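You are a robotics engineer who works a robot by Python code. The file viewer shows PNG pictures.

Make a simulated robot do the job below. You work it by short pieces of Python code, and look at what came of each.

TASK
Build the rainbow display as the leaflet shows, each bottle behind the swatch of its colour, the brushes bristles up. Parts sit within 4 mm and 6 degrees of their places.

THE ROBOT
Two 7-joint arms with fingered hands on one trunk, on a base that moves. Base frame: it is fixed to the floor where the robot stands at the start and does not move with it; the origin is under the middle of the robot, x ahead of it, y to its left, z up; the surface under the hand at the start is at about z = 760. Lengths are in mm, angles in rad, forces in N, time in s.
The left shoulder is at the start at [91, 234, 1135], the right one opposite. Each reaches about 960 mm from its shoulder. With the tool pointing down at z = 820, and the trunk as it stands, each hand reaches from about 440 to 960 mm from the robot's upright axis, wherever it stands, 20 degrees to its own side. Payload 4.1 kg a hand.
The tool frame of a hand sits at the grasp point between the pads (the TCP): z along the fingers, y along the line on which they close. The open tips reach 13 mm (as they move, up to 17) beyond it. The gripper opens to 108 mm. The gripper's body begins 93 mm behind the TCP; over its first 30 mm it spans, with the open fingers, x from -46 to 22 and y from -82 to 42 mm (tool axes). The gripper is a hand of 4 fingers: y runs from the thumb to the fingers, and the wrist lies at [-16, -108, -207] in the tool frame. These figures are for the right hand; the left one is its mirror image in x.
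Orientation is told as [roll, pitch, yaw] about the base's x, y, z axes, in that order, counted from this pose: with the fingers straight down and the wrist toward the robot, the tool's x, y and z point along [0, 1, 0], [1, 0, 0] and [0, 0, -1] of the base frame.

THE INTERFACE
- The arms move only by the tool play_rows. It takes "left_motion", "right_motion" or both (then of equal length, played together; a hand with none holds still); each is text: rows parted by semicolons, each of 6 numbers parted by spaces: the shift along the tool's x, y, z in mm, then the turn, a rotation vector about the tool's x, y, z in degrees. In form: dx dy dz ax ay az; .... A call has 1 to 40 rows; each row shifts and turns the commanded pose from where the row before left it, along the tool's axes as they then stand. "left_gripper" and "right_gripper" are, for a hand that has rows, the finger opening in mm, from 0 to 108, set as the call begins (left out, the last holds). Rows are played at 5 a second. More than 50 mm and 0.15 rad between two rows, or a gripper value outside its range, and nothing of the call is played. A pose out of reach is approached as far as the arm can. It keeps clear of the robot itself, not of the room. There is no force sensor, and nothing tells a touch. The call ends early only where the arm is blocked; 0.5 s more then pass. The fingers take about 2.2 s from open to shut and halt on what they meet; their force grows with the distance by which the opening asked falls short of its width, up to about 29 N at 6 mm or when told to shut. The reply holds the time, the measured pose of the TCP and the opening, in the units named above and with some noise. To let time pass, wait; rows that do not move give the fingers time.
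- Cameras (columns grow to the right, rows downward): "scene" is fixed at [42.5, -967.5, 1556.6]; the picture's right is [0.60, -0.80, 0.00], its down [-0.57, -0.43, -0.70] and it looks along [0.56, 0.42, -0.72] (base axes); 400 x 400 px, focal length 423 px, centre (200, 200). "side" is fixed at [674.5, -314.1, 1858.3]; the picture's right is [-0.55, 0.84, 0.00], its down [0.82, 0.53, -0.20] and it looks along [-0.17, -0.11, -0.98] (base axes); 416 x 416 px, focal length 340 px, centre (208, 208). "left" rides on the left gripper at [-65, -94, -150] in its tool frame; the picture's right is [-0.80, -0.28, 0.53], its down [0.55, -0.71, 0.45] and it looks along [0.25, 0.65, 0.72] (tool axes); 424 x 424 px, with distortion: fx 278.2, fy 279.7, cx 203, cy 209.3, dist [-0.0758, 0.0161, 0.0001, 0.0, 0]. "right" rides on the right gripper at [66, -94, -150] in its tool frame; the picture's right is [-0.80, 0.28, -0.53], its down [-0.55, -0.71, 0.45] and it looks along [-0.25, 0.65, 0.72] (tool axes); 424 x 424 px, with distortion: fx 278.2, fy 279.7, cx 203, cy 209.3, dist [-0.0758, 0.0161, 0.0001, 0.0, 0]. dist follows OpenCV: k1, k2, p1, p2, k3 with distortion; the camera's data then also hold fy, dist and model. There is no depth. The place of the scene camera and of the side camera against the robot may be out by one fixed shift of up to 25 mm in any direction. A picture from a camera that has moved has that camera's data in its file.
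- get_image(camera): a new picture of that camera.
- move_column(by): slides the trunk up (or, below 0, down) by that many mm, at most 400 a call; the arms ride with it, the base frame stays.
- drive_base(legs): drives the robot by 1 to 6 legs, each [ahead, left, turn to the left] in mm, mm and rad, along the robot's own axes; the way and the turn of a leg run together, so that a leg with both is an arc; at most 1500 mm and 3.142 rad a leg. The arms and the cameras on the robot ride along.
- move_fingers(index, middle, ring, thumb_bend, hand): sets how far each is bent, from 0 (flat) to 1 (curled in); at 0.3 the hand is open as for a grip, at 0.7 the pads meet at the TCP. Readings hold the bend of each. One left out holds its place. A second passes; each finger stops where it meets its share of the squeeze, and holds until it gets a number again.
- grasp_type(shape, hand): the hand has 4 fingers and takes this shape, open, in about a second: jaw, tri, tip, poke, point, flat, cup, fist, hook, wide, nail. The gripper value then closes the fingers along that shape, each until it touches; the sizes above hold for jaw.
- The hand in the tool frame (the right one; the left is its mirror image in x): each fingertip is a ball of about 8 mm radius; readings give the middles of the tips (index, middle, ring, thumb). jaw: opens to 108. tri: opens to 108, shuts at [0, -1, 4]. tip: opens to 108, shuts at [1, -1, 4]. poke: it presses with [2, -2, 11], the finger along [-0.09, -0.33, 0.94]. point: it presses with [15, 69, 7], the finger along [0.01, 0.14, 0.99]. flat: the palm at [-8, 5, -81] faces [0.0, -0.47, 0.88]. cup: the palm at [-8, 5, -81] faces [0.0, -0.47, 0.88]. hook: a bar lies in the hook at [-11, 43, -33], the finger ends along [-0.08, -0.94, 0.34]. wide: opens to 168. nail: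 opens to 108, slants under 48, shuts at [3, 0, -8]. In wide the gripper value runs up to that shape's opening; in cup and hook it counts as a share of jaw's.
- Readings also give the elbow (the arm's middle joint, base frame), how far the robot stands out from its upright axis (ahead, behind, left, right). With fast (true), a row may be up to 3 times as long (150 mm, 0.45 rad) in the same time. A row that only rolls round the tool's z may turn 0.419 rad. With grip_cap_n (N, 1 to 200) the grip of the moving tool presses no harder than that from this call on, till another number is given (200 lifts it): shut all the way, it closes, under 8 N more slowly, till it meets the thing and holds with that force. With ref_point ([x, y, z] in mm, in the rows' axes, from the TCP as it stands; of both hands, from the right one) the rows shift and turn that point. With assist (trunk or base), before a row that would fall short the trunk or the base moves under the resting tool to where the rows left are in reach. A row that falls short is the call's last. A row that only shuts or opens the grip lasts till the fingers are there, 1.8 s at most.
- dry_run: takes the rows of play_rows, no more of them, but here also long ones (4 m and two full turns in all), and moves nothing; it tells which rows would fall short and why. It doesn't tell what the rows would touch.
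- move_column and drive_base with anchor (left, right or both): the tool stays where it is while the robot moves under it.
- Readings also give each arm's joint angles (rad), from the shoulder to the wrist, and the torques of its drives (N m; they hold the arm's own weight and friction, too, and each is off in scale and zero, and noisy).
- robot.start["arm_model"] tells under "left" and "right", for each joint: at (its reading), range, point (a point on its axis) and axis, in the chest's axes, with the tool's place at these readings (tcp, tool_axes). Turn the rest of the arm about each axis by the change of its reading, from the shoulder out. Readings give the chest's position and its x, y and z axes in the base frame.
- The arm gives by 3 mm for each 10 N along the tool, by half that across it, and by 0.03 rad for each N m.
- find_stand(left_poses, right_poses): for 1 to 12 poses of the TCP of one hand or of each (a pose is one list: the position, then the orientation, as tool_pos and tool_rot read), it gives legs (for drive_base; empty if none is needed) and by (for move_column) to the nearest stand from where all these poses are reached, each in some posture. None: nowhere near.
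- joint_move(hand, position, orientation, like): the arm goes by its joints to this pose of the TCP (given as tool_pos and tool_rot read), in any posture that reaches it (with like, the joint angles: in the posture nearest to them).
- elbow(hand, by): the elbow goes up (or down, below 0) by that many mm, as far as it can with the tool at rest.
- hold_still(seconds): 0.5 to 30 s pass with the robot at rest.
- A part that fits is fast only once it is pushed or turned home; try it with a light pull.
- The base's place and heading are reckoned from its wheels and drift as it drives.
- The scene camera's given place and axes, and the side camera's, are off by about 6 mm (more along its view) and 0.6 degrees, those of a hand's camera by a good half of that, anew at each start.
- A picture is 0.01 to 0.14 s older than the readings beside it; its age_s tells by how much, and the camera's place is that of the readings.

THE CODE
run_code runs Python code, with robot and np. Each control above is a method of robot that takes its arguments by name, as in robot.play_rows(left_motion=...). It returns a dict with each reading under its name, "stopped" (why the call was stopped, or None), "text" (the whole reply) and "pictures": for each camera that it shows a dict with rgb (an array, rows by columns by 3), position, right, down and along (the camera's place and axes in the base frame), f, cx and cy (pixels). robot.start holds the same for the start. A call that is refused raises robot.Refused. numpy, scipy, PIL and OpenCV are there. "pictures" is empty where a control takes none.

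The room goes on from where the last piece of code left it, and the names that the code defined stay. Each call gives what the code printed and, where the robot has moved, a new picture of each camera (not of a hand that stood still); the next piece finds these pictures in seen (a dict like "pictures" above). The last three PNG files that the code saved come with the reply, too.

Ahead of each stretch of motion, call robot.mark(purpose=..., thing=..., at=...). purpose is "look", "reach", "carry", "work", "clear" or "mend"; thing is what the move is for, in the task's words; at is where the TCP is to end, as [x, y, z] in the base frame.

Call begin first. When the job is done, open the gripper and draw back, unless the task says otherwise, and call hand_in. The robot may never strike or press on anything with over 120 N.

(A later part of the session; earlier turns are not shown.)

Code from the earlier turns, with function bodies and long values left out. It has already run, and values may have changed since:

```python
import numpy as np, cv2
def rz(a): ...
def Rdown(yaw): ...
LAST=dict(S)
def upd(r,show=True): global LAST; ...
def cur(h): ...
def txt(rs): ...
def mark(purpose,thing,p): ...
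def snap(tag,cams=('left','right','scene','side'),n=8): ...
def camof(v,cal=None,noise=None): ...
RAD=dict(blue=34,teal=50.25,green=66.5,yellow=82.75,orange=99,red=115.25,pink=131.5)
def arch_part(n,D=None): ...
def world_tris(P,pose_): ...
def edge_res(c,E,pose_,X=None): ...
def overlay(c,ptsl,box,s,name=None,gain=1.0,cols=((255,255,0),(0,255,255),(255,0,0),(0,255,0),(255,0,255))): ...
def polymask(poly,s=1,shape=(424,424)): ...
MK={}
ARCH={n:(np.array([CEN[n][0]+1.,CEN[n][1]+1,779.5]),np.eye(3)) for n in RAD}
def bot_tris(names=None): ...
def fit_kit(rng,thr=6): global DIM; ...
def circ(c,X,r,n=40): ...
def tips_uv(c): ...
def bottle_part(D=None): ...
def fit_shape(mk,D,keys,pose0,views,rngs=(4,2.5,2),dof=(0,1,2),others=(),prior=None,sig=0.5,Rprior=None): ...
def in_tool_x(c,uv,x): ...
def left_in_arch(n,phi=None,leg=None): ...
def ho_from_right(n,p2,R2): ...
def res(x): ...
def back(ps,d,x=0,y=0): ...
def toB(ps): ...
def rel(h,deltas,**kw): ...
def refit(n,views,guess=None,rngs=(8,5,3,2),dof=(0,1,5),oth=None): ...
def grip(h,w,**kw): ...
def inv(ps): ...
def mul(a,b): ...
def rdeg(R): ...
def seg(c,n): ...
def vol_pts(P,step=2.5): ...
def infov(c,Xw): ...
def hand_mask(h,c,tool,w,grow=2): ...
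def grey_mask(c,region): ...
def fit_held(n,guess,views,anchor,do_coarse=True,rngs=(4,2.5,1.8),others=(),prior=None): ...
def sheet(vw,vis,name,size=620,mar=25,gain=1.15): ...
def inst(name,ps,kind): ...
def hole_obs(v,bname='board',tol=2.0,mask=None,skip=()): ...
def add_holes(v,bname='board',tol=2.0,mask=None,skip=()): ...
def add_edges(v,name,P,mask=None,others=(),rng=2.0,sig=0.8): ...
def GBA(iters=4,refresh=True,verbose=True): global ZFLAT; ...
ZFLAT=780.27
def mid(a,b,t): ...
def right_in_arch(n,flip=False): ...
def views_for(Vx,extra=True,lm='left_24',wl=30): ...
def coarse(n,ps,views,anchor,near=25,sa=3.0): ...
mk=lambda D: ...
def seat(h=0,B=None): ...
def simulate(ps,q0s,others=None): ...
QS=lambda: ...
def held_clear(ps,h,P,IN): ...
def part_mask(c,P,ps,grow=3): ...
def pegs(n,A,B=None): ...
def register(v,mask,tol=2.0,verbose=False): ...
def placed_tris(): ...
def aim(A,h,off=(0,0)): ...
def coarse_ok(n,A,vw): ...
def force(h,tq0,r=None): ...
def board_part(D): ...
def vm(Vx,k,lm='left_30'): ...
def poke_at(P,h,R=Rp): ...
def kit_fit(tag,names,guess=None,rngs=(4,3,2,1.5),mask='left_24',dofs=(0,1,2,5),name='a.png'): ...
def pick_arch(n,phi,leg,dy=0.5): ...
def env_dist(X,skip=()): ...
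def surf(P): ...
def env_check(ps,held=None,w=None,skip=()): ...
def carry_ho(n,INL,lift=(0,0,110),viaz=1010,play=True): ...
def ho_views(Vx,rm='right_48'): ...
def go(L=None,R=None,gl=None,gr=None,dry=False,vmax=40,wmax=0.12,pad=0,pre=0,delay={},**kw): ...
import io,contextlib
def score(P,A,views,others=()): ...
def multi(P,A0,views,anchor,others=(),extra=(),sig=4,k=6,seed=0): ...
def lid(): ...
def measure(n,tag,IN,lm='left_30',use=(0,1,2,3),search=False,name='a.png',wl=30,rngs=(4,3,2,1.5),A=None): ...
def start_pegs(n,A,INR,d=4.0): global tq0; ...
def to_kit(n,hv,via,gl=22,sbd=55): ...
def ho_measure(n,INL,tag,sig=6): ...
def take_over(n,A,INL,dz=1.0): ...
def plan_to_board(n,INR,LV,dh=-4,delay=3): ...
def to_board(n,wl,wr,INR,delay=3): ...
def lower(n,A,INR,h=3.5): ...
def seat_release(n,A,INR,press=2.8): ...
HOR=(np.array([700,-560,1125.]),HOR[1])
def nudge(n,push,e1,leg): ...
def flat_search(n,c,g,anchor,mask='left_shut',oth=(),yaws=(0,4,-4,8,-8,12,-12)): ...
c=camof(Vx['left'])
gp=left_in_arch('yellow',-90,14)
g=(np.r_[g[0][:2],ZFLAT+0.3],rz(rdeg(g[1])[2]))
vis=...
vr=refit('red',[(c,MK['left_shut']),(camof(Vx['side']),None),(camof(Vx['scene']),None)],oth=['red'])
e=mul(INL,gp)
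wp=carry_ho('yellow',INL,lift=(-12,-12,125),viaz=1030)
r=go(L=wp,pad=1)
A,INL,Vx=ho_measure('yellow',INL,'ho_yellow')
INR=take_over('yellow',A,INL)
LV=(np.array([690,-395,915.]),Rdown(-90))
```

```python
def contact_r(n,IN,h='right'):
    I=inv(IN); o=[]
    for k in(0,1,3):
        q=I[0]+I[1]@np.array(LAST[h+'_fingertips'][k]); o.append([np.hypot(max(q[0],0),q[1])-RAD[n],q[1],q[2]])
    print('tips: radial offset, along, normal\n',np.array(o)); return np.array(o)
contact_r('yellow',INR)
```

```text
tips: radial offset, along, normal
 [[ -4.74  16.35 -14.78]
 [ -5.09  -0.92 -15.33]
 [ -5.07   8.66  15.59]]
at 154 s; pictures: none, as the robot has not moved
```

```python
def close_right(n,A):
    r=grip('right',0)
    Vx=snap('both_'+n); vw=ho_views(Vx,'right_shut')
    A,vis=fit_held(n,A,vw,[RAD[n],0,0],do_coarse=False,rngs=(6,4,3,2,1.5)); sheet(vw,vis,'a.png',size=520)
    INR=mul(inv(vw[1][0]['tool']),A); e=mul(INR,right_in_arch(n)); print('in right',e[0],rdeg(e[1])); contact_r(n,INR); return A,INR
def recheck(n,A):
    Vx=snap('chk_'+n); vw=ho_views(Vx,'right_48')
    A,vis=fit_held(n,A,vw,[RAD[n],0,0],do_coarse=False,rngs=(7,5,3,2,1.5)); sheet(vw,vis,'a.png',size=520)
    e=mul(inv(vw[1][0]['tool']),mul(A,right_in_arch(n))); print('apex in right',e[0],rdeg(e[1])); return A,e
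A=mul(cur('right'),INR); G=mul(A,right_in_arch('yellow')); G=(G[0]+G[1]@[0,0.6,-1.0],G[1])
mark('mend','yellow arch',G[0])
r=go(R=[(*G,5)],gr=28,pre=2,wmax=0.04)
A,e=recheck('yellow',A)
```

```text
right at [ 693.34 -569.15 1122.58] err [-0.62  1.06 -0.55] rot err [ 0.02 -0.04 -0.1 ] w 28.7 q [ 67.  76. -48. 119.  95. -74. 112.] t 156.3
  fit n [101, 183, 193, 288] med 0.07 sd [0.08 0.13 0.14 0.21 0.13 0.15]
  moved [ 1.65 -1.73 -1.66] rot(own axes) [-0.63  0.55 -0.11]
apex in right [-0.35  2.77 -0.7 ] [0.6  0.02 0.6 ]
at 156 s; pictures: scene, right, side, a.png
```

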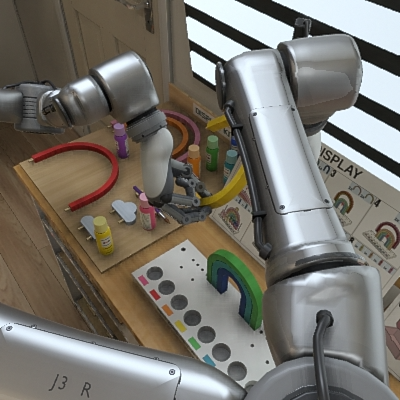

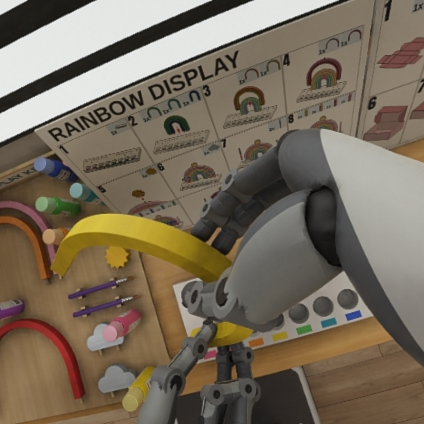

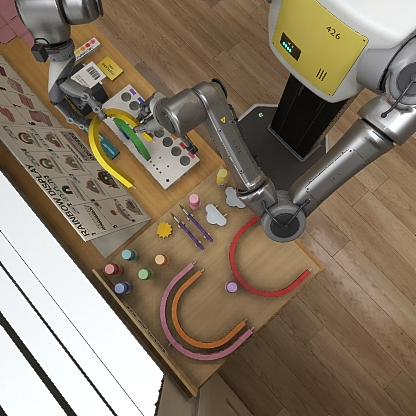

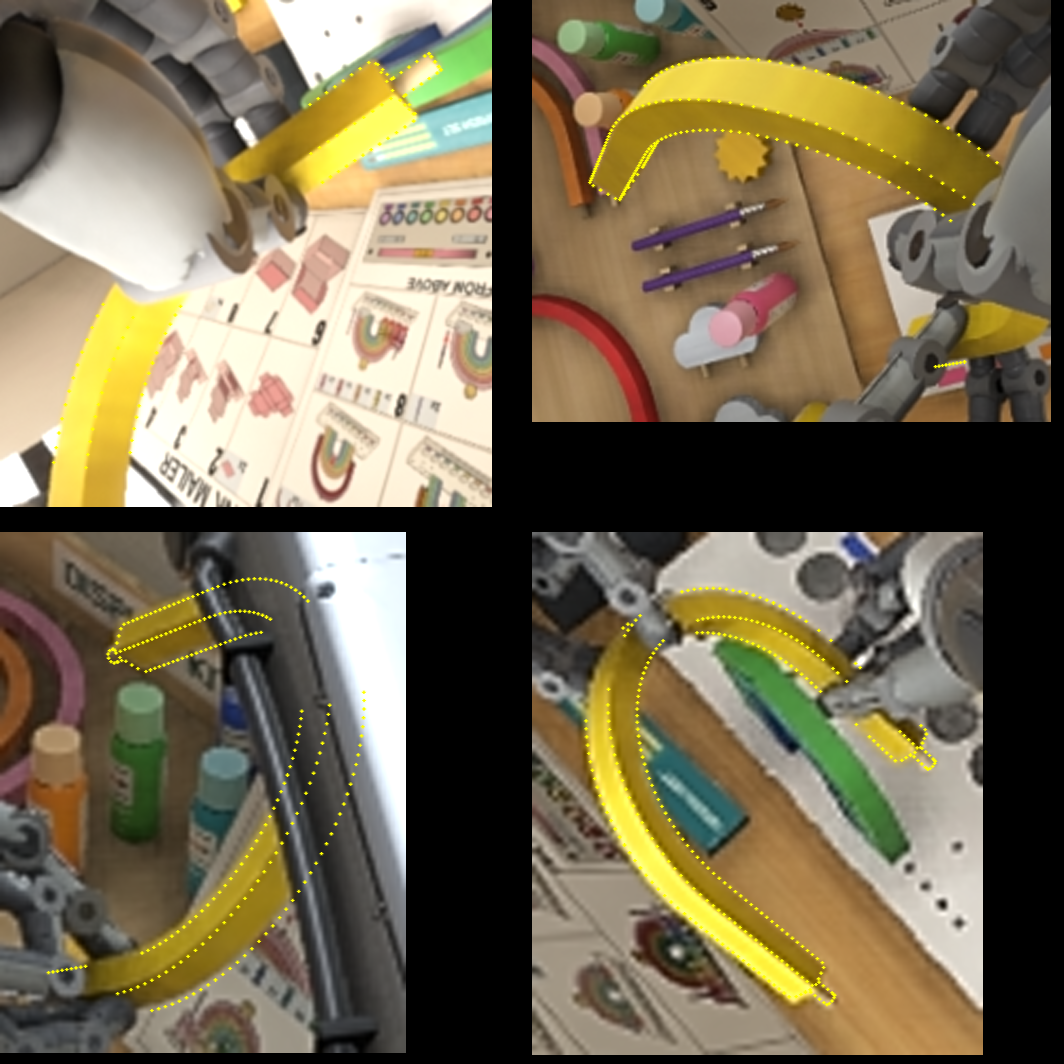

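```python
def close_right(n,A,e=None):
    d=(e[0]+[0,0.5,-1.0]) if e is not None else np.zeros(3)
    r=upd(robot.play_rows(right_motion=txt([np.r_[d,0,0,0]]+[np.zeros(6)]*4),right_gripper=0)); print(r['right_width'])
    if r['right_width']>15.5: r=upd(robot.hold_still(seconds=0.5)); print(r['right_width'])
    Vx=snap('both_'+n); vw=ho_views(Vx,'right_shut')
    A,vis=fit_held(n,A,vw,[RAD[n],0,0],do_coarse=False,rngs=(6,4,3,2,1.5)); sheet(vw,vis,'a.png',size=520)
    INR=mul(inv(vw[1][0]['tool']),A); e=mul(INR,right_in_arch(n)); print('in right',e[0],rdeg(e[1])); contact_r(n,INR); return A,INR
mark('reach','yellow arch',cur('right')[0])
A,INR=close_right('yellow',A,e)
wl,wr=plan_to_board('yellow',INR,LV,dh=-10,delay=4)
```

```text
11.7
  fit n [104, 177, 222, 297] med 0.07 sd [0.08 0.15 0.14 0.23 0.13 0.14]
  moved [0.98 0.76 0.93] rot(own axes) [0.29 1.01 0.03]
in right [ 1.03 -0.41  1.75] [1.67 0.12 0.22]
tips: radial offset, along, normal
 [[  2.16  10.71 -12.22]
 [  2.95 -12.49 -12.49]
 [  2.    -0.49  15.57]]
20 rows; every row is in reach
arm-arm clearance [82, 82, 82, 83, 86, 94, 103, 116, 115, 113, 114, 118, 124, 132, 145, 156, 164, 174, 177, 178]
 env left hand (66, 'b_pink', 19) held (1000000000.0,)
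 env right hand (138, 'p_green', 19) held (27, 'p_green', 13)
held: clearance, lowest z [(10, 982), (10, 982), (10, 982), (10, 982), (11, 982), (22, 982), (34, 982), (35, 979), (42, 973), (57, 965), (73, 958), (66, 953), (47, 949), (25, 945), (26, 943), (52, 943), (72, 944), (88, 936), (93, 919), (94, 914)]
at 158 s; pictures: scene, right, side, a.png
```

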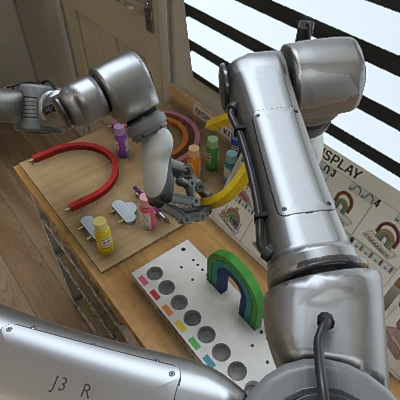

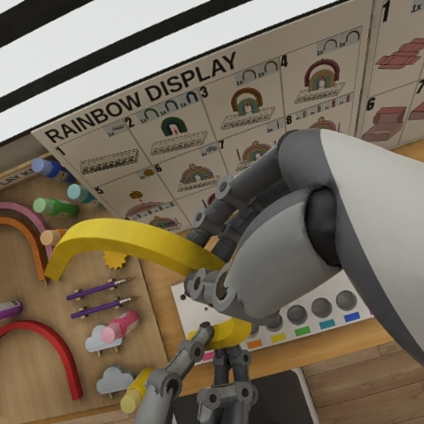

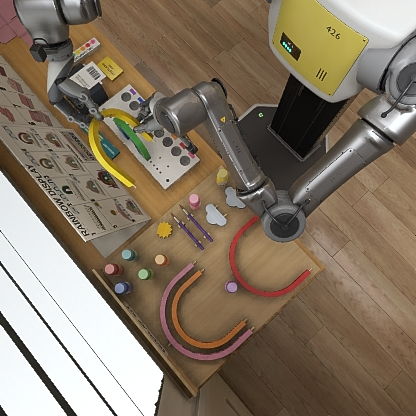

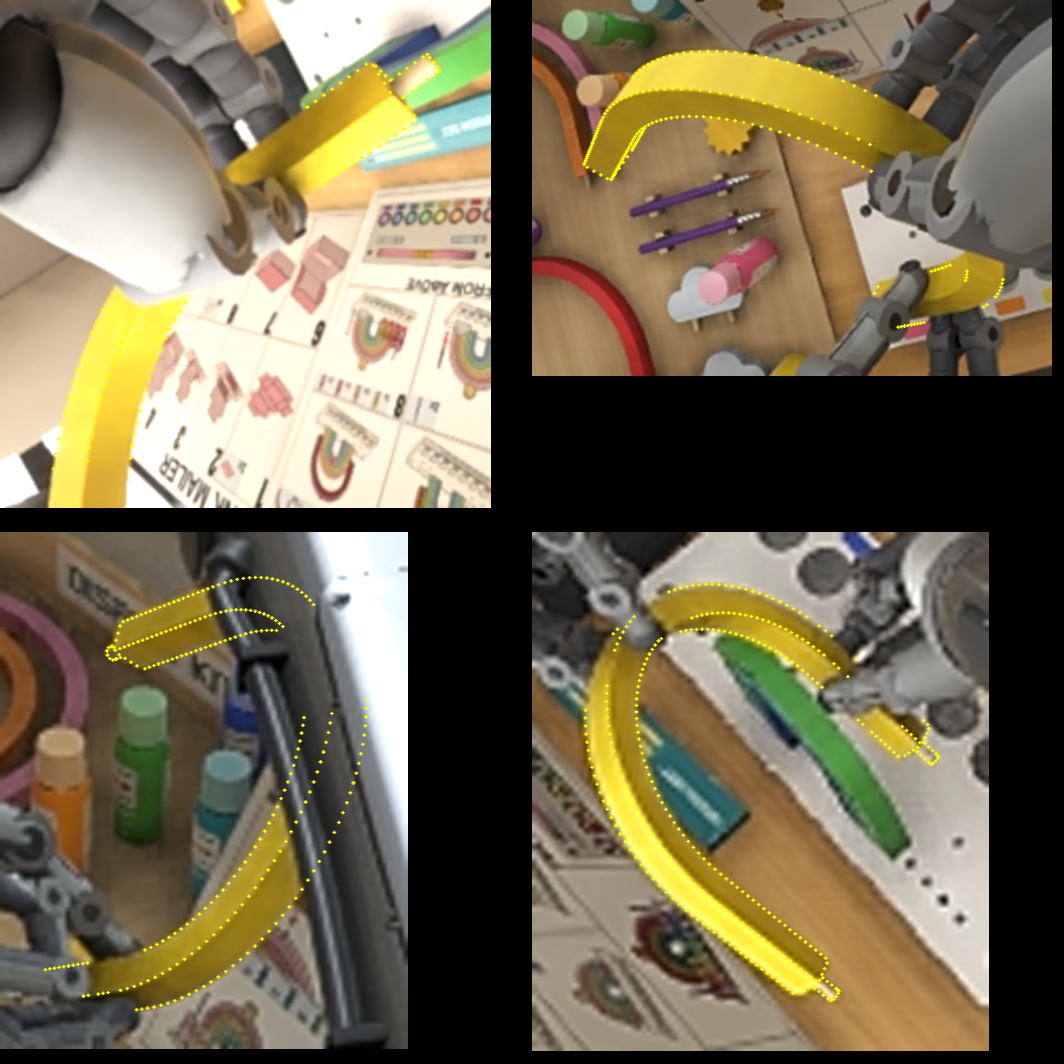

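```python
def plan_to_board(n,INR,LV,dh=-4,delay=3):
    Ro=RAD[n]-9; htop=62+Ro+13.8
    Th=mul(seat(htop+22),inv(INR)); T=mul(seat(htop+dh),inv(INR)); pr=cur('right'); pl=cur('left')
    m=mid(pr,Th,0.5); m[0][2]=max(m[0][2],Th[0][2]+18); m[0][1]-=15
    wr=[m,Th,(*T,25)]
    b=back(pl,45); m=mid(b,LV,0.5); m[0][2]=max(m[0][2],1000); m[0][0]=min(m[0][0],b[0][0]+10); m[0][1]=LV[0][1]+10
    wl=[(*b,22),m,LV]
    ps=go(L=wl,R=wr,dry=True,pre=3,delay={'right':delay}); simulate(ps,QS()); env_check(ps,('right',arch_part(n),INR),w={'left':30}); held_clear(ps,'right',arch_part(n),INR)
    return wl,wr
wl,wr=plan_to_board('yellow',INR,LV,dh=-10,delay=4)
```

```text
20 rows; every row is in reach
arm-arm clearance [82, 82, 82, 83, 86, 94, 106, 121, 125, 131, 142, 155, 165, 172, 177, 178, 178, 180, 179, 178]
 env left hand (66, 'b_pink', 18) held (1000000000.0,)
 env right hand (138, 'p_green', 19) held (27, 'p_green', 19)
held: clearance, lowest z [(10, 982), (10, 982), (10, 982), (10, 982), (11, 982), (22, 982), (35, 982), (32, 980), (42, 974), (64, 966), (76, 960), (60, 955), (48, 951), (47, 948), (55, 945), (70, 944), (84, 944), (93, 936), (94, 919), (94, 914)]
at 158 s; pictures: scene, side
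```

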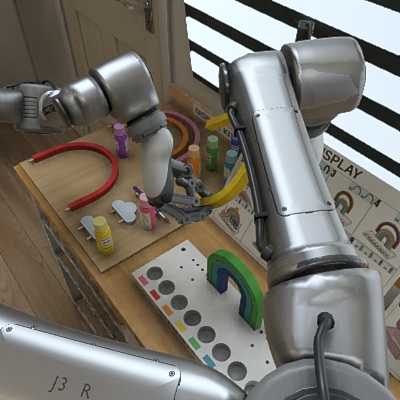

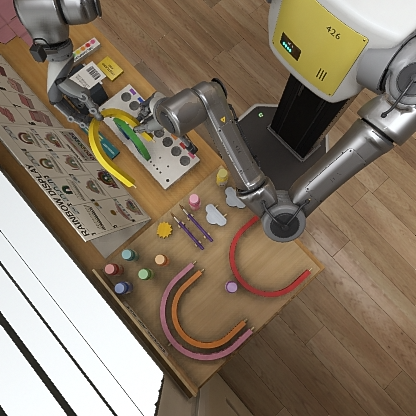

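```python
A,INR,Vx=to_board('yellow',wl,wr,INR,delay=4); contact_r('yellow',INR)
```

```text
left at [ 693.05 -394.97  915.23] err [3.05 0.03 0.23] rot err [-0.   -0.2  -0.17] w 30.8 q [ 47.  15. -32.  98.  65. -89. -28.] t 163.7
right at [ 632.77 -617.93 1078.11] err [-0.55 -0.15  1.27] rot err [0.03 0.13 0.06] w 10.2 q [ 62.  81. -57. 143.  55. -80.  81.] t 163.7
[[11.3, 10.8, 3.8], [-6.9, 13.0, 3.3], [-27.1, -5.1, -70.7], [0.1, -16.0, 2.3]]
  scores [138, 138, 70, 65, 51, 47, 31]
  reg left 7 [-0.28 -0.02  0.5 ] [-0.06  0.01 -0.02] res 0.04
  reg right 11 [-0.15 -0.62  0.07] [-0.04  0.02 -0.  ] res 0.06
  fit n [163, 238, 242, 219] med 0.06 sd [0.08 0.1  0.19 0.22 0.13 0.09]
  moved [-0.36 -0.52  0.32] rot(own axes) [ 0.01 -0.01  0.06]
in right [ 2.82 -0.3   2.66] [ 2.25  1.43 -5.55]
pegs L [-11.18   3.91 128.04] R [  5.66   4.81 124.4 ] tilt [1.22 0.73 5.85]
tips: radial offset, along, normal
 [[  2.48   7.84 -11.9 ]
 [  3.76 -10.47 -12.31]
 [  2.8   -0.68  15.89]]
at 164 s; pictures: scene, right, left, side, a.png
```

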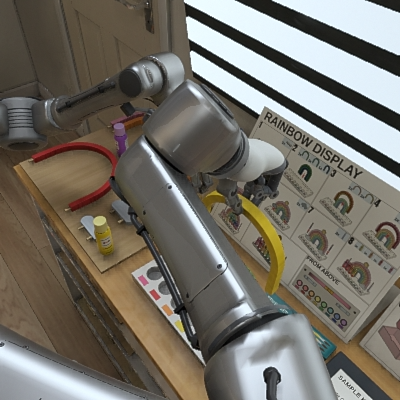

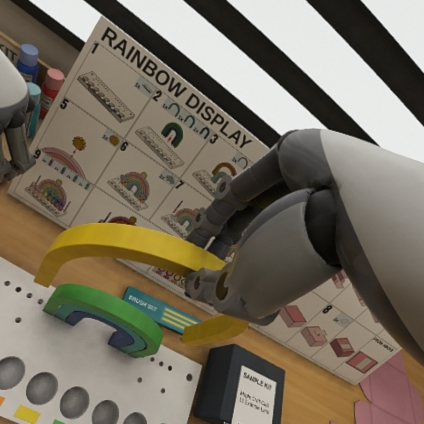

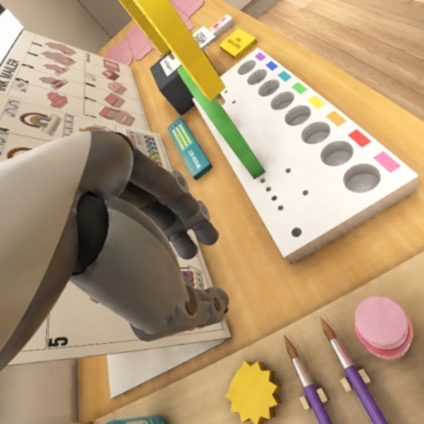

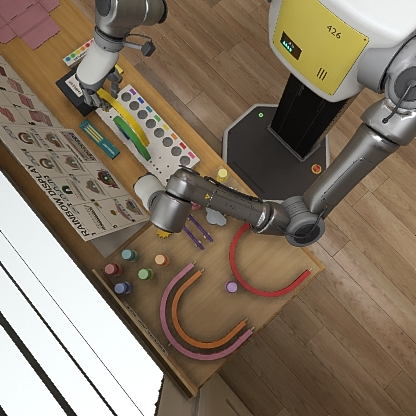

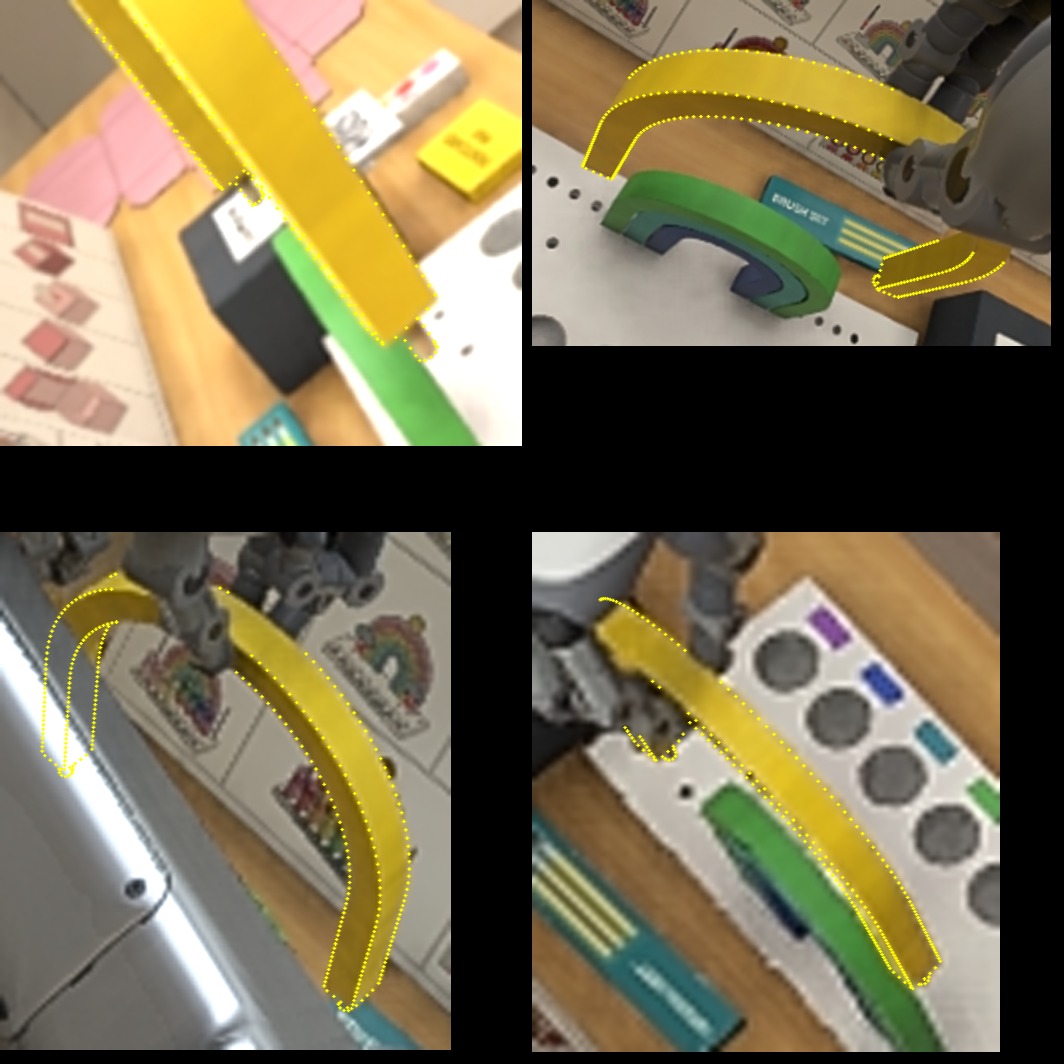

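```python
A,INR,Vx=lower('yellow',A,INR)
```

```text
pegs L [-11.18   3.91 128.04] R [  5.66   4.81 124.4 ] tilt [1.22 0.73 5.85]
right at [ 632.77 -618.06  954.55] err [-0.32  0.73 -0.93] rot err [ 0.04 -0.15  0.15] w 10.1 q [ 49.  73. -67. 140.  30. -81.  90.] t 166.8
[[11.3, 10.8, 3.8], [-6.9, 13.0, 3.3], [-27.1, -5.1, -70.7], [0.1, -16.0, 2.3]]
  reg left 8 [-0.34  0.08  0.44] [-0.08  0.01  0.  ] res 0.06
  reg right 7 [ 0.21 -0.26  0.14] [-0.   -0.   -0.07] res 0.06
  fit n [113, 207, 224, 182] med 0.05 sd [0.09 0.13 0.26 0.44 0.14 0.11]
  moved [-0.16 -0.77  0.64] rot(own axes) [-0.59 -0.09 -0.14]
in right [ 2.25 -0.6   2.16] [ 2.17  1.56 -5.03]
pegs L [1.09 1.13 3.44] R [-0.17  1.13  2.83] tilt [ 0.21 -0.26 -0.44]
at 167 s; pictures: scene, right, side, a.png
```

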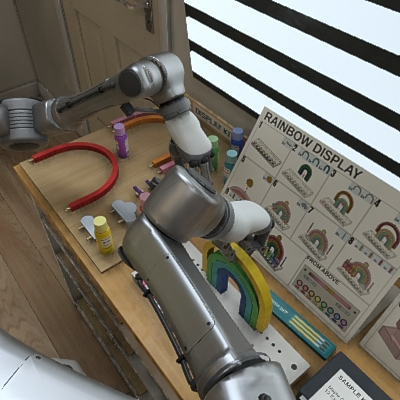

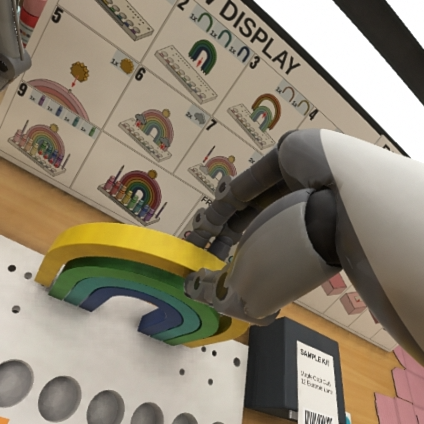

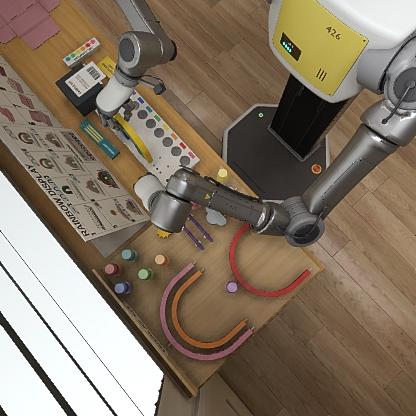

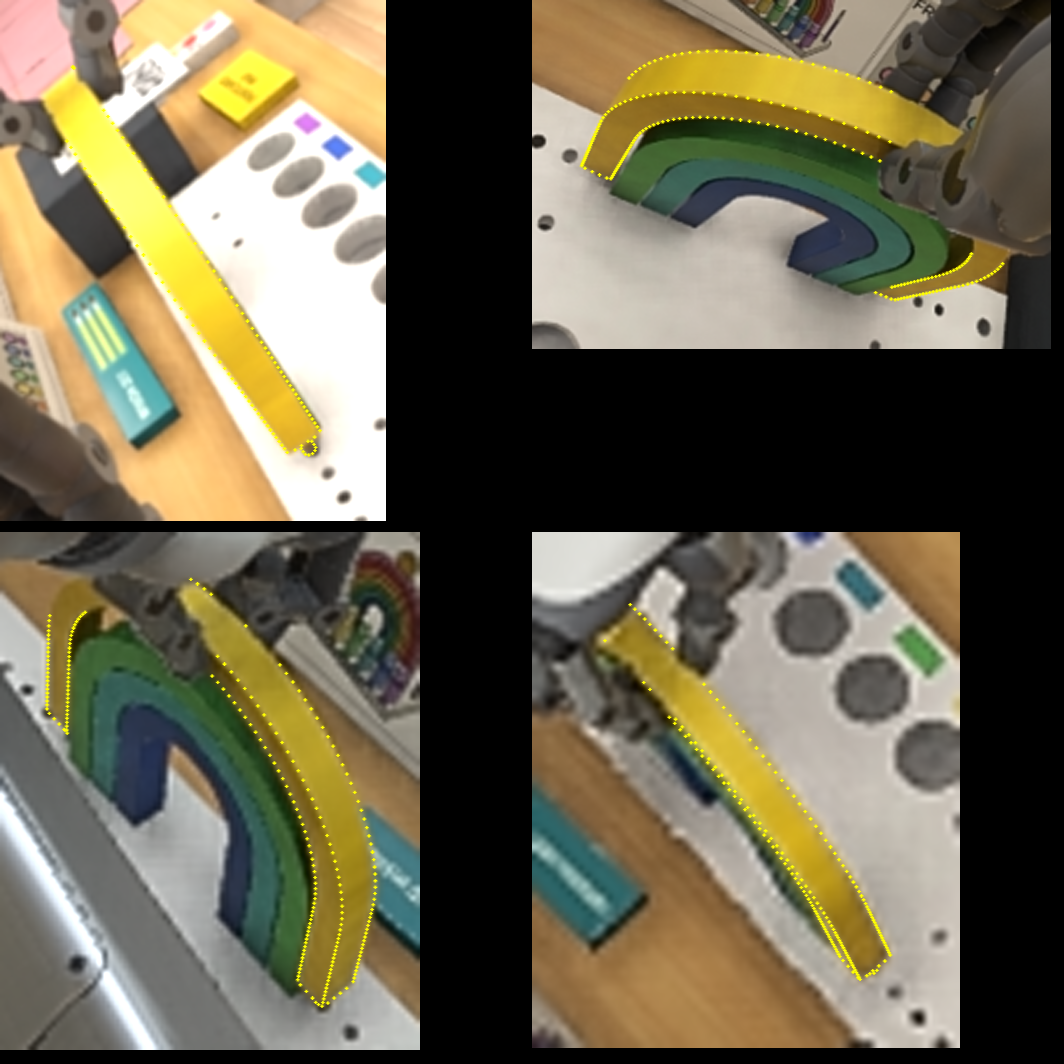

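```python
OFF=(-0.3,0.1)
A,INR,Vx=start_pegs('yellow',A,INR)
if max(o[2] for o in pegs('yellow',A))<-2: A=seat_release('yellow',A,INR)
```

```text
pegs L [1.09 1.13 3.44] R [-0.17  1.13  2.83] tilt [ 0.21 -0.26 -0.44]
right at [ 633.34 -618.85  946.75] err [ 0.58 -0.36 -0.67] rot err [-0.03  0.06 -0.05] w 10.1 q [ 49.  73. -67. 140.  30. -81.  89.] t 168.5
[[11.3, 10.8, 3.8], [-6.9, 13.0, 3.3], [-27.1, -5.1, -70.7], [0.1, -16.0, 2.3]] [ 0.48 -0.71  0.1 ]
  reg left 8 [-0.38  0.12  0.39] [-0.08  0.02  0.  ] res 0.05
  reg right 7 [ 0.36 -0.59  0.95] [-0.05 -0.    0.04] res 0.08
  fit n [103, 212, 218, 176] med 0.05 sd [0.09 0.12 0.27 0.42 0.14 0.11]
  moved [ 0.31 -0.69  1.13] rot(own axes) [ 0.01  0.03 -0.03]
in right [ 2.15 -0.63  1.98] [ 2.21  1.63 -5.  ]
pegs L [ 0.05 -0.69 -3.68] R [ 0.17 -0.69 -3.68] tilt [-0.    0.09  0.04]
pegs L [ 0.05 -0.69 -3.68] R [ 0.17 -0.69 -3.68] tilt [-0.    0.09  0.04]
right at [ 633.29 -617.85  937.34] err [0.63 0.19 2.61] rot err [-0.07 -0.07  0.24] w 11.0 q [ 48.  72. -68. 138.  27. -80.  90.] t 170.2
[ 2.24 -0.23  7.21]
  reg left 7 [-0.38  0.08  0.49] [-0.08  0.01  0.  ] res 0.04
  reg right 7 [-0.09 -0.75  0.91] [-0.04  0.01  0.01] res 0.05
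  fit n [101, 211, 220, 181] med 0.05 sd [0.09 0.12 0.27 0.42 0.15 0.11]
  moved [-0.24 -0.3   0.16] rot(own axes) [-0.39  0.06  0.07]
in right [ 1.69 -0.69  1.48] [ 2.33  1.61 -4.4 ]
pegs L [  0.16  -0.48 -12.74] R [ -0.96  -0.48 -12.55] tilt [-0.07  0.06 -0.39]
pegs L [  0.16  -0.48 -12.74] R [ -0.96  -0.48 -12.55] tilt [-0.07  0.06 -0.39]
right at [ 633.12 -618.43  967.92] w 48.4 tips [[9.9, 31.7, 3.6], [-10.3, 31.4, 4.2], [-26.8, -8.5, -59.6], [-2.7, -31.1, 3.1]] tq [17.07, 8.23, 9.83, 1.43, -2.06, 0.08, -0.18] t 173.2
  reg left 7 [-0.41  0.1   0.49] [-0.08  0.01 -0.  ] res 0.06
  reg right 7 [-0.4  -0.66  0.18] [-0.02  0.02 -0.03] res 0.07
  fit n [129, 218, 240, 205] med 0.06 sd [0.09 0.14 0.3  0.47 0.13 0.11]
  moved [0.24 0.24 0.37] rot(own axes) [0.03 0.12 0.12]
in right [ 3.29 -1.14 30.94] [ 2.24  1.47 -4.61]
pegs L [  0.03  -0.57 -12.54] R [ -1.    -0.57 -12.  ] tilt [-0.19  0.17 -0.36]
at 173 s; pictures: scene, right, side, a.png
```

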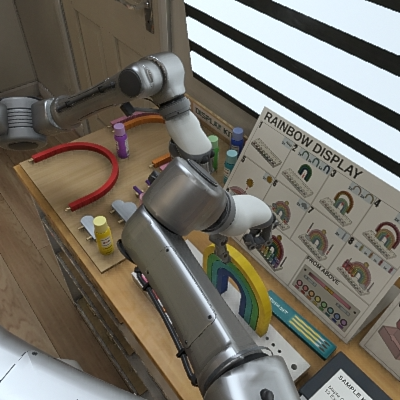

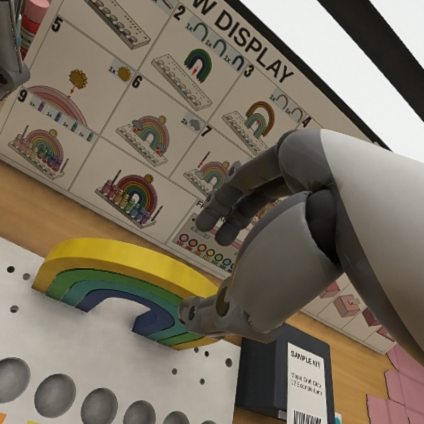

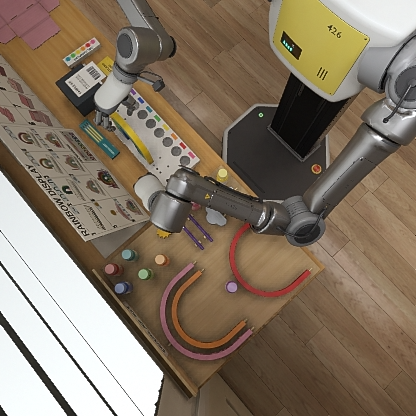

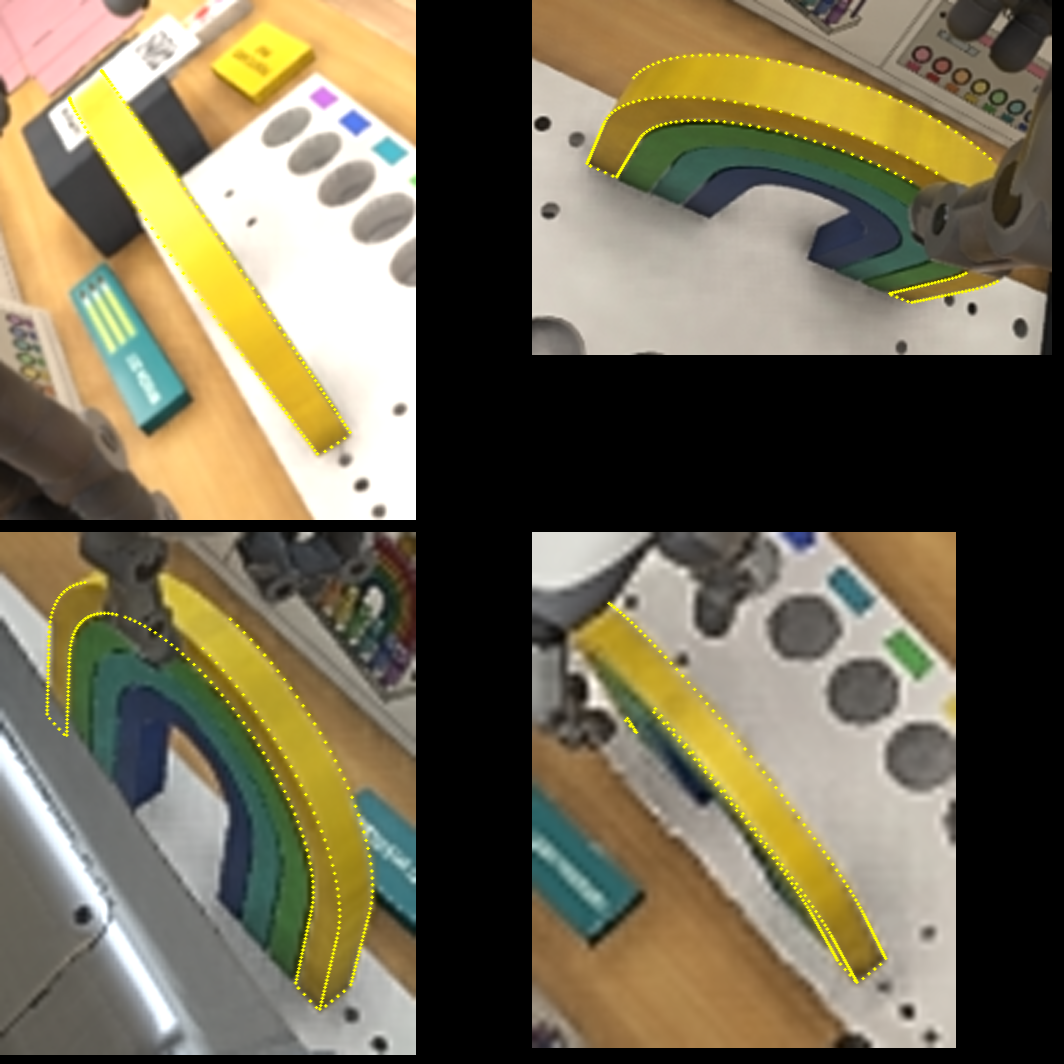

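```python
vw=[(camof(Vx['side']),None),(camof(Vx['scene']),None)]
Vs=snap('kit5',('side','scene')); vw=[(camof(Vs['side']),None)]
for n in('orange','pink'): refit(n,vw,oth=['orange','pink'],rngs=(8,6,4,3,2))
HOR=(np.array([700,-548,1145.]),HOR[1])
hv=(ARCH['orange'][0]*[1,1,0]+[22,35,825],Rdown(-90))
to_kit('orange',hv,[([775,-190,935],Rdown(-90)),([825,-50,890],Rdown(-90))])
Vx,c=kit_fit('hov_orange',['orange','pink'],rngs=(6,4,3,2,1.5))
```

```text
fit n [432] med 0.07 sd [0.21 0.19 0.29]
orange [810.21 -60.6  778.3 ] [0.34 0.58 0.  ] [ 0.    0.   -0.02]
  fit n [553] med 0.1 sd [0.16 0.17 0.19]
pink [812.04 -61.75 778.  ] [0.12 0.05 0.  ] [-0.   -0.01  0.06]
14 rows; left hand would fall short: row 13, 14 (row 13: the arm is stretched; short by 6.0 mm and 0.0 rad; the last pose is in reach with the trunk moved by -50.0 mm; with assist the robot looks for a place from which the rows are in reach)
left fingertips at the last pose, as now bent (base frame): [[782.0, -261.0, 820.0], [800.0, -265.0, 820.0], [826.0, -241.0, 884.0], [804.0, -219.0, 821.0]]
right fingertips at the last pose, as now bent (base frame): [[560.0, -762.0, 1165.0], [543.0, -769.0, 1159.0], [508.0, -797.0, 1221.0], [516.0, -729.0, 1200.0]]
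arm-arm clearance [169, 200, 237, 275, 313, 348, 348, 347, 347, 346, 346, 346, 345, 345]
 env left hand (50, 'b_orange', 4) held (1000000000.0,)
 env right hand (23, 'p_yellow', 0) held (1000000000.0,)
left at [832.36 -28.53 833.65] err [ 0.15 -2.94  8.65] rot err [ 0.15  0.02 -0.25] w 20.2 q [ 66.  30. -29.  22.  86. -89. -96.] t 176.9
right at [ 709.03 -585.09 1180.71] err [-1.68  0.29 -3.18] rot err [-0.24 -0.68  0.58] w 48.4 q [ 73.  73. -46. 112.  99. -86. 107.] t 176.9
[[-9.1, 18.0, 5.3], [9.3, 18.9, 3.5], [26.4, -8.3, -59.7], [0.9, -18.8, 3.7]]
  fit n [258] med 0.14 sd [0.1  0.07 0.15 0.11]
orange [809.02 -61.14 777.99] [-1.19 -0.54 -0.31] -0.13205649551979023
  fit n [226] med 0.11 sd [0.19 0.1  0.17 0.2 ]
pink [811.25 -62.85 777.72] [-0.78 -1.1  -0.28] -0.05311363709496326
at 177 s; pictures: scene, right, left, side, a.png
```

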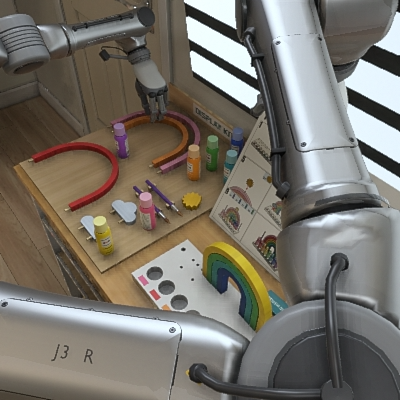

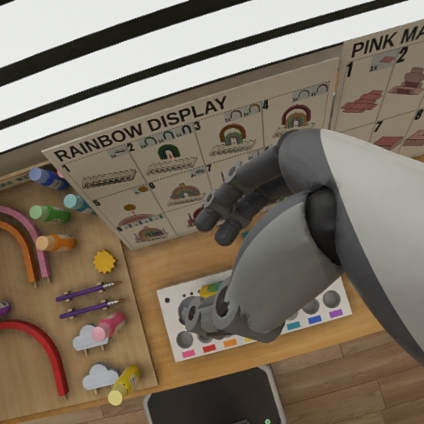

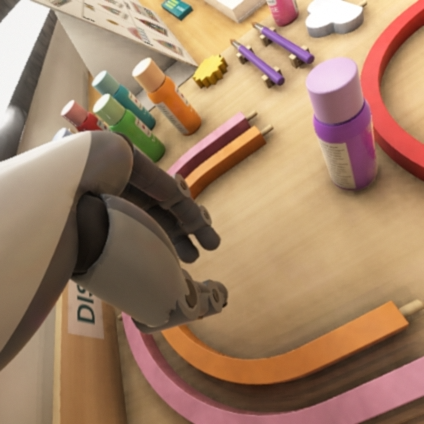

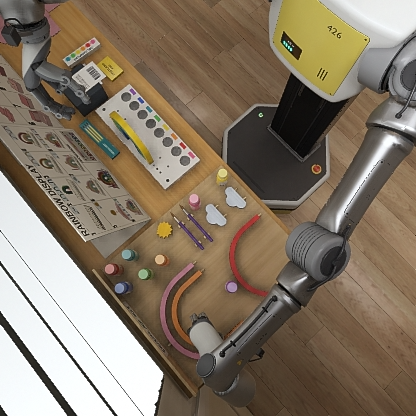

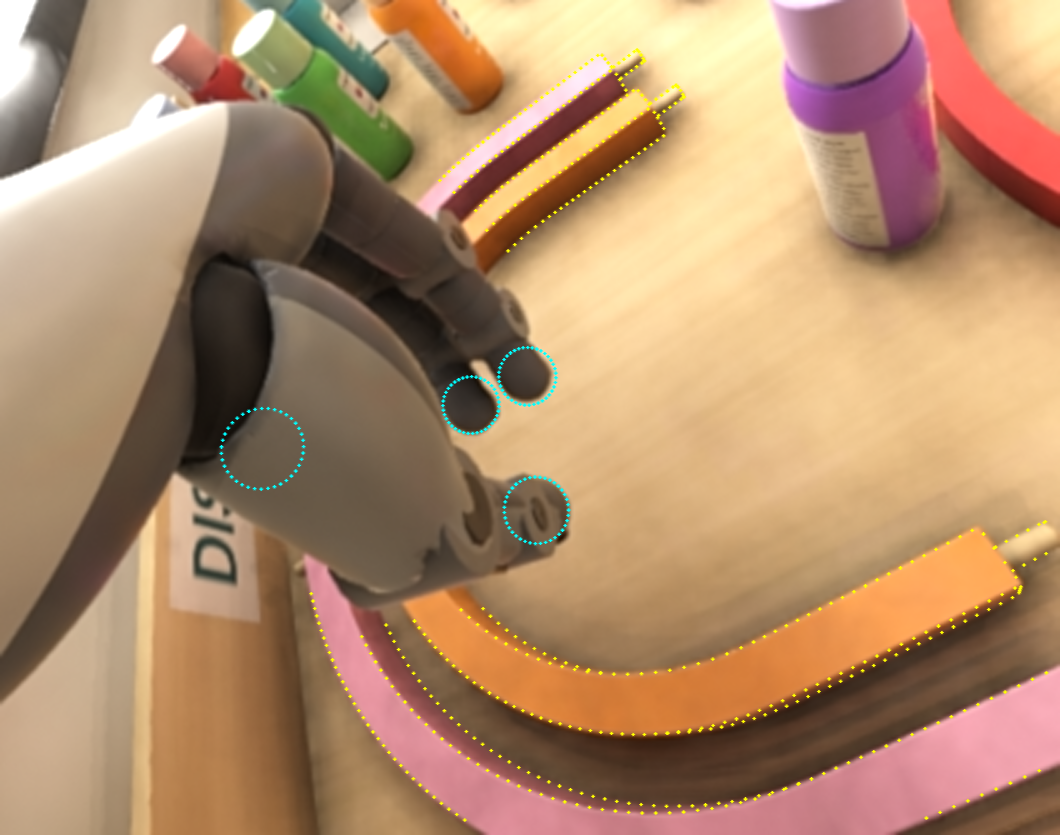

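```python
def nudge2(n,push,e1,leg,yaw):
    c=ARCH[n][0]; r_=RAD[n]; z=c[2]+8.7+3.3-2.5; Rm=Rdown(yaw); th=(Rm@np.array(LAST['left_fingertips'][3]))*[1,1,0]
    b=np.array([c[0]+e1,c[1]+np.sqrt((r_-7.2-8.0)**2-e1**2),z])-th
    end=np.array([c[0]-leg,c[1]+push-r_+1.5,c[2]+26.5])
    return [(b+[0,-12,18],Rm,16),(b+[0,-9,7],Rm,12),(b+[0,-6,0],Rm,8),(b+[0,push,0],Rm,7),(b+[0,push,0.01],Rm,0.02),(b+[-3,push-14,21],Rm,14),(end+[0,0,4],Rdown(-90),32),(end,Rdown(-90),8)]
wl=nudge2('orange',14.5,30,14,-55)
ps=go(L=wl,dry=True)
mark('reach','orange arch',wl[-1][0])
r=go(L=wl[:1],pad=1)
Vx,c=kit_fit('hov_orange2',['orange','pink'])
```

```text
20 rows; every row is in reach
left at [846.9  -14.86 805.3 ] err [-2.16 -4.05 -0.19] rot err [-0.28  0.21 -0.14] w 20.2 q [ 48.  39. -29.  57.  80. -67. -50.] t 179.3
  fit n [313] med 0.15 sd [0.07 0.06 0.09 0.07]
orange [809.58 -62.91 778.46] [ 0.56 -1.77  0.47] -0.10735918300810997
  fit n [234] med 0.1 sd [0.24 0.09 0.1  0.19]
pink [811.85 -64.6  778.21] [ 0.59 -1.75  0.49] -0.014145562654150814
at 179 s; pictures: scene, left, side, a.png
```

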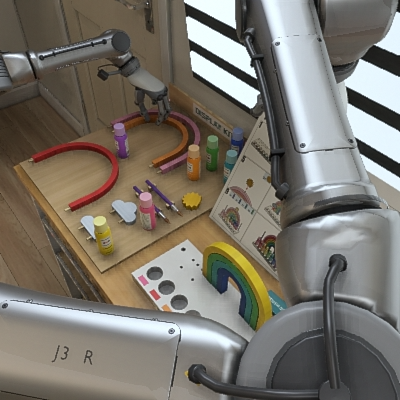

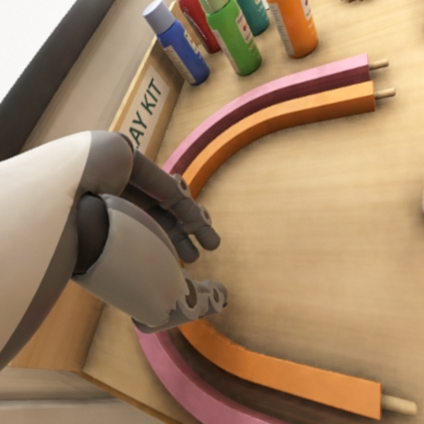

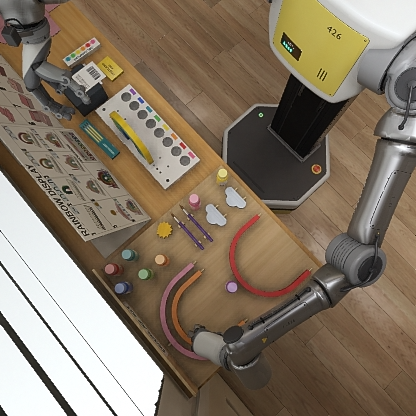

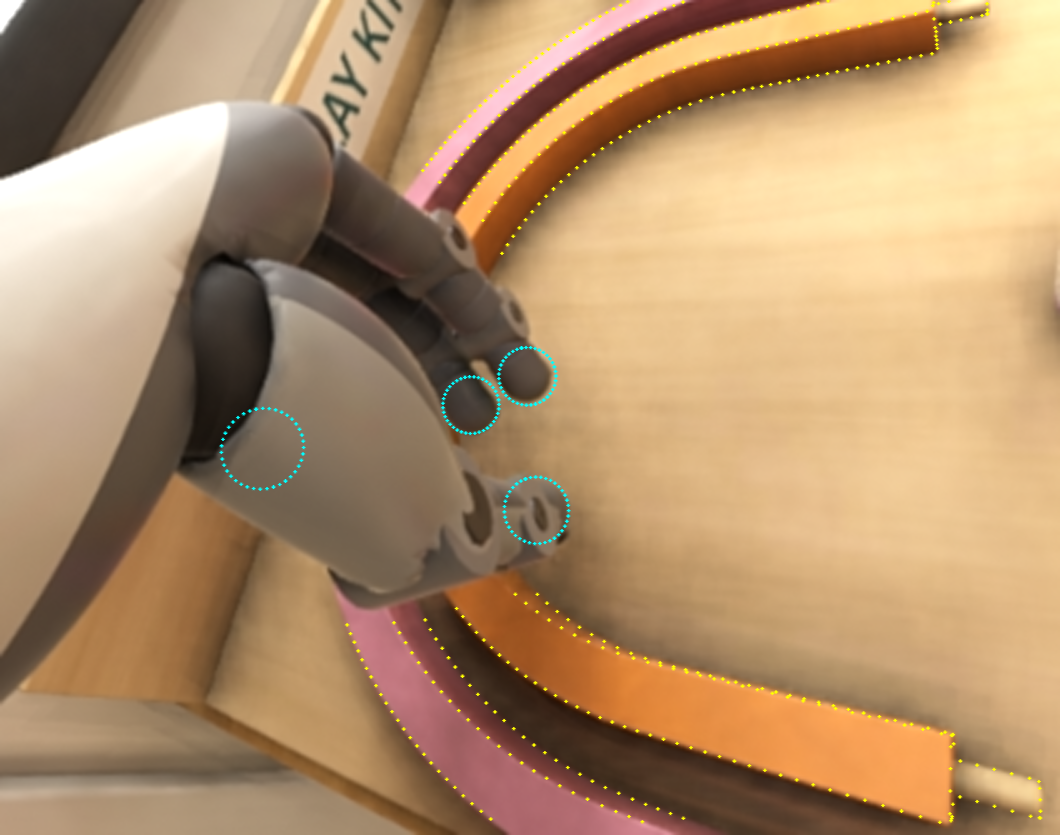

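```python
wl=nudge2('orange',14.5,30,14,-55)[1:]
r=go(L=wl,pad=1)
Vx,c=kit_fit('gap_orange',['orange','pink'],guess={'orange':(ARCH['orange'][0]+[1,15,0],rz(-1))},rngs=(9,6,4,3,2,1.5))
```

```text
left at [ 795.83 -142.56  804.76] err [ 0.25  3.36 -0.21] rot err [ 0.16 -0.12  0.03] w 21.1 q [ 49.  33. -33.  64.  85. -80. -68.] t 182.6
  fit n [131] med 0.06 sd [0.32 0.43 0.55 0.3 ]
orange [813.04 -43.9  778.21] [ 3.45 19.02 -0.25] -2.0319794995770333
  fit n [126] med 0.06 sd [0.48 0.67 0.61 0.34]
pink [811.56 -59.55 778.19] [-0.28  5.05 -0.02] -0.05694224923086446
at 183 s; pictures: scene, left, side, a.png
```

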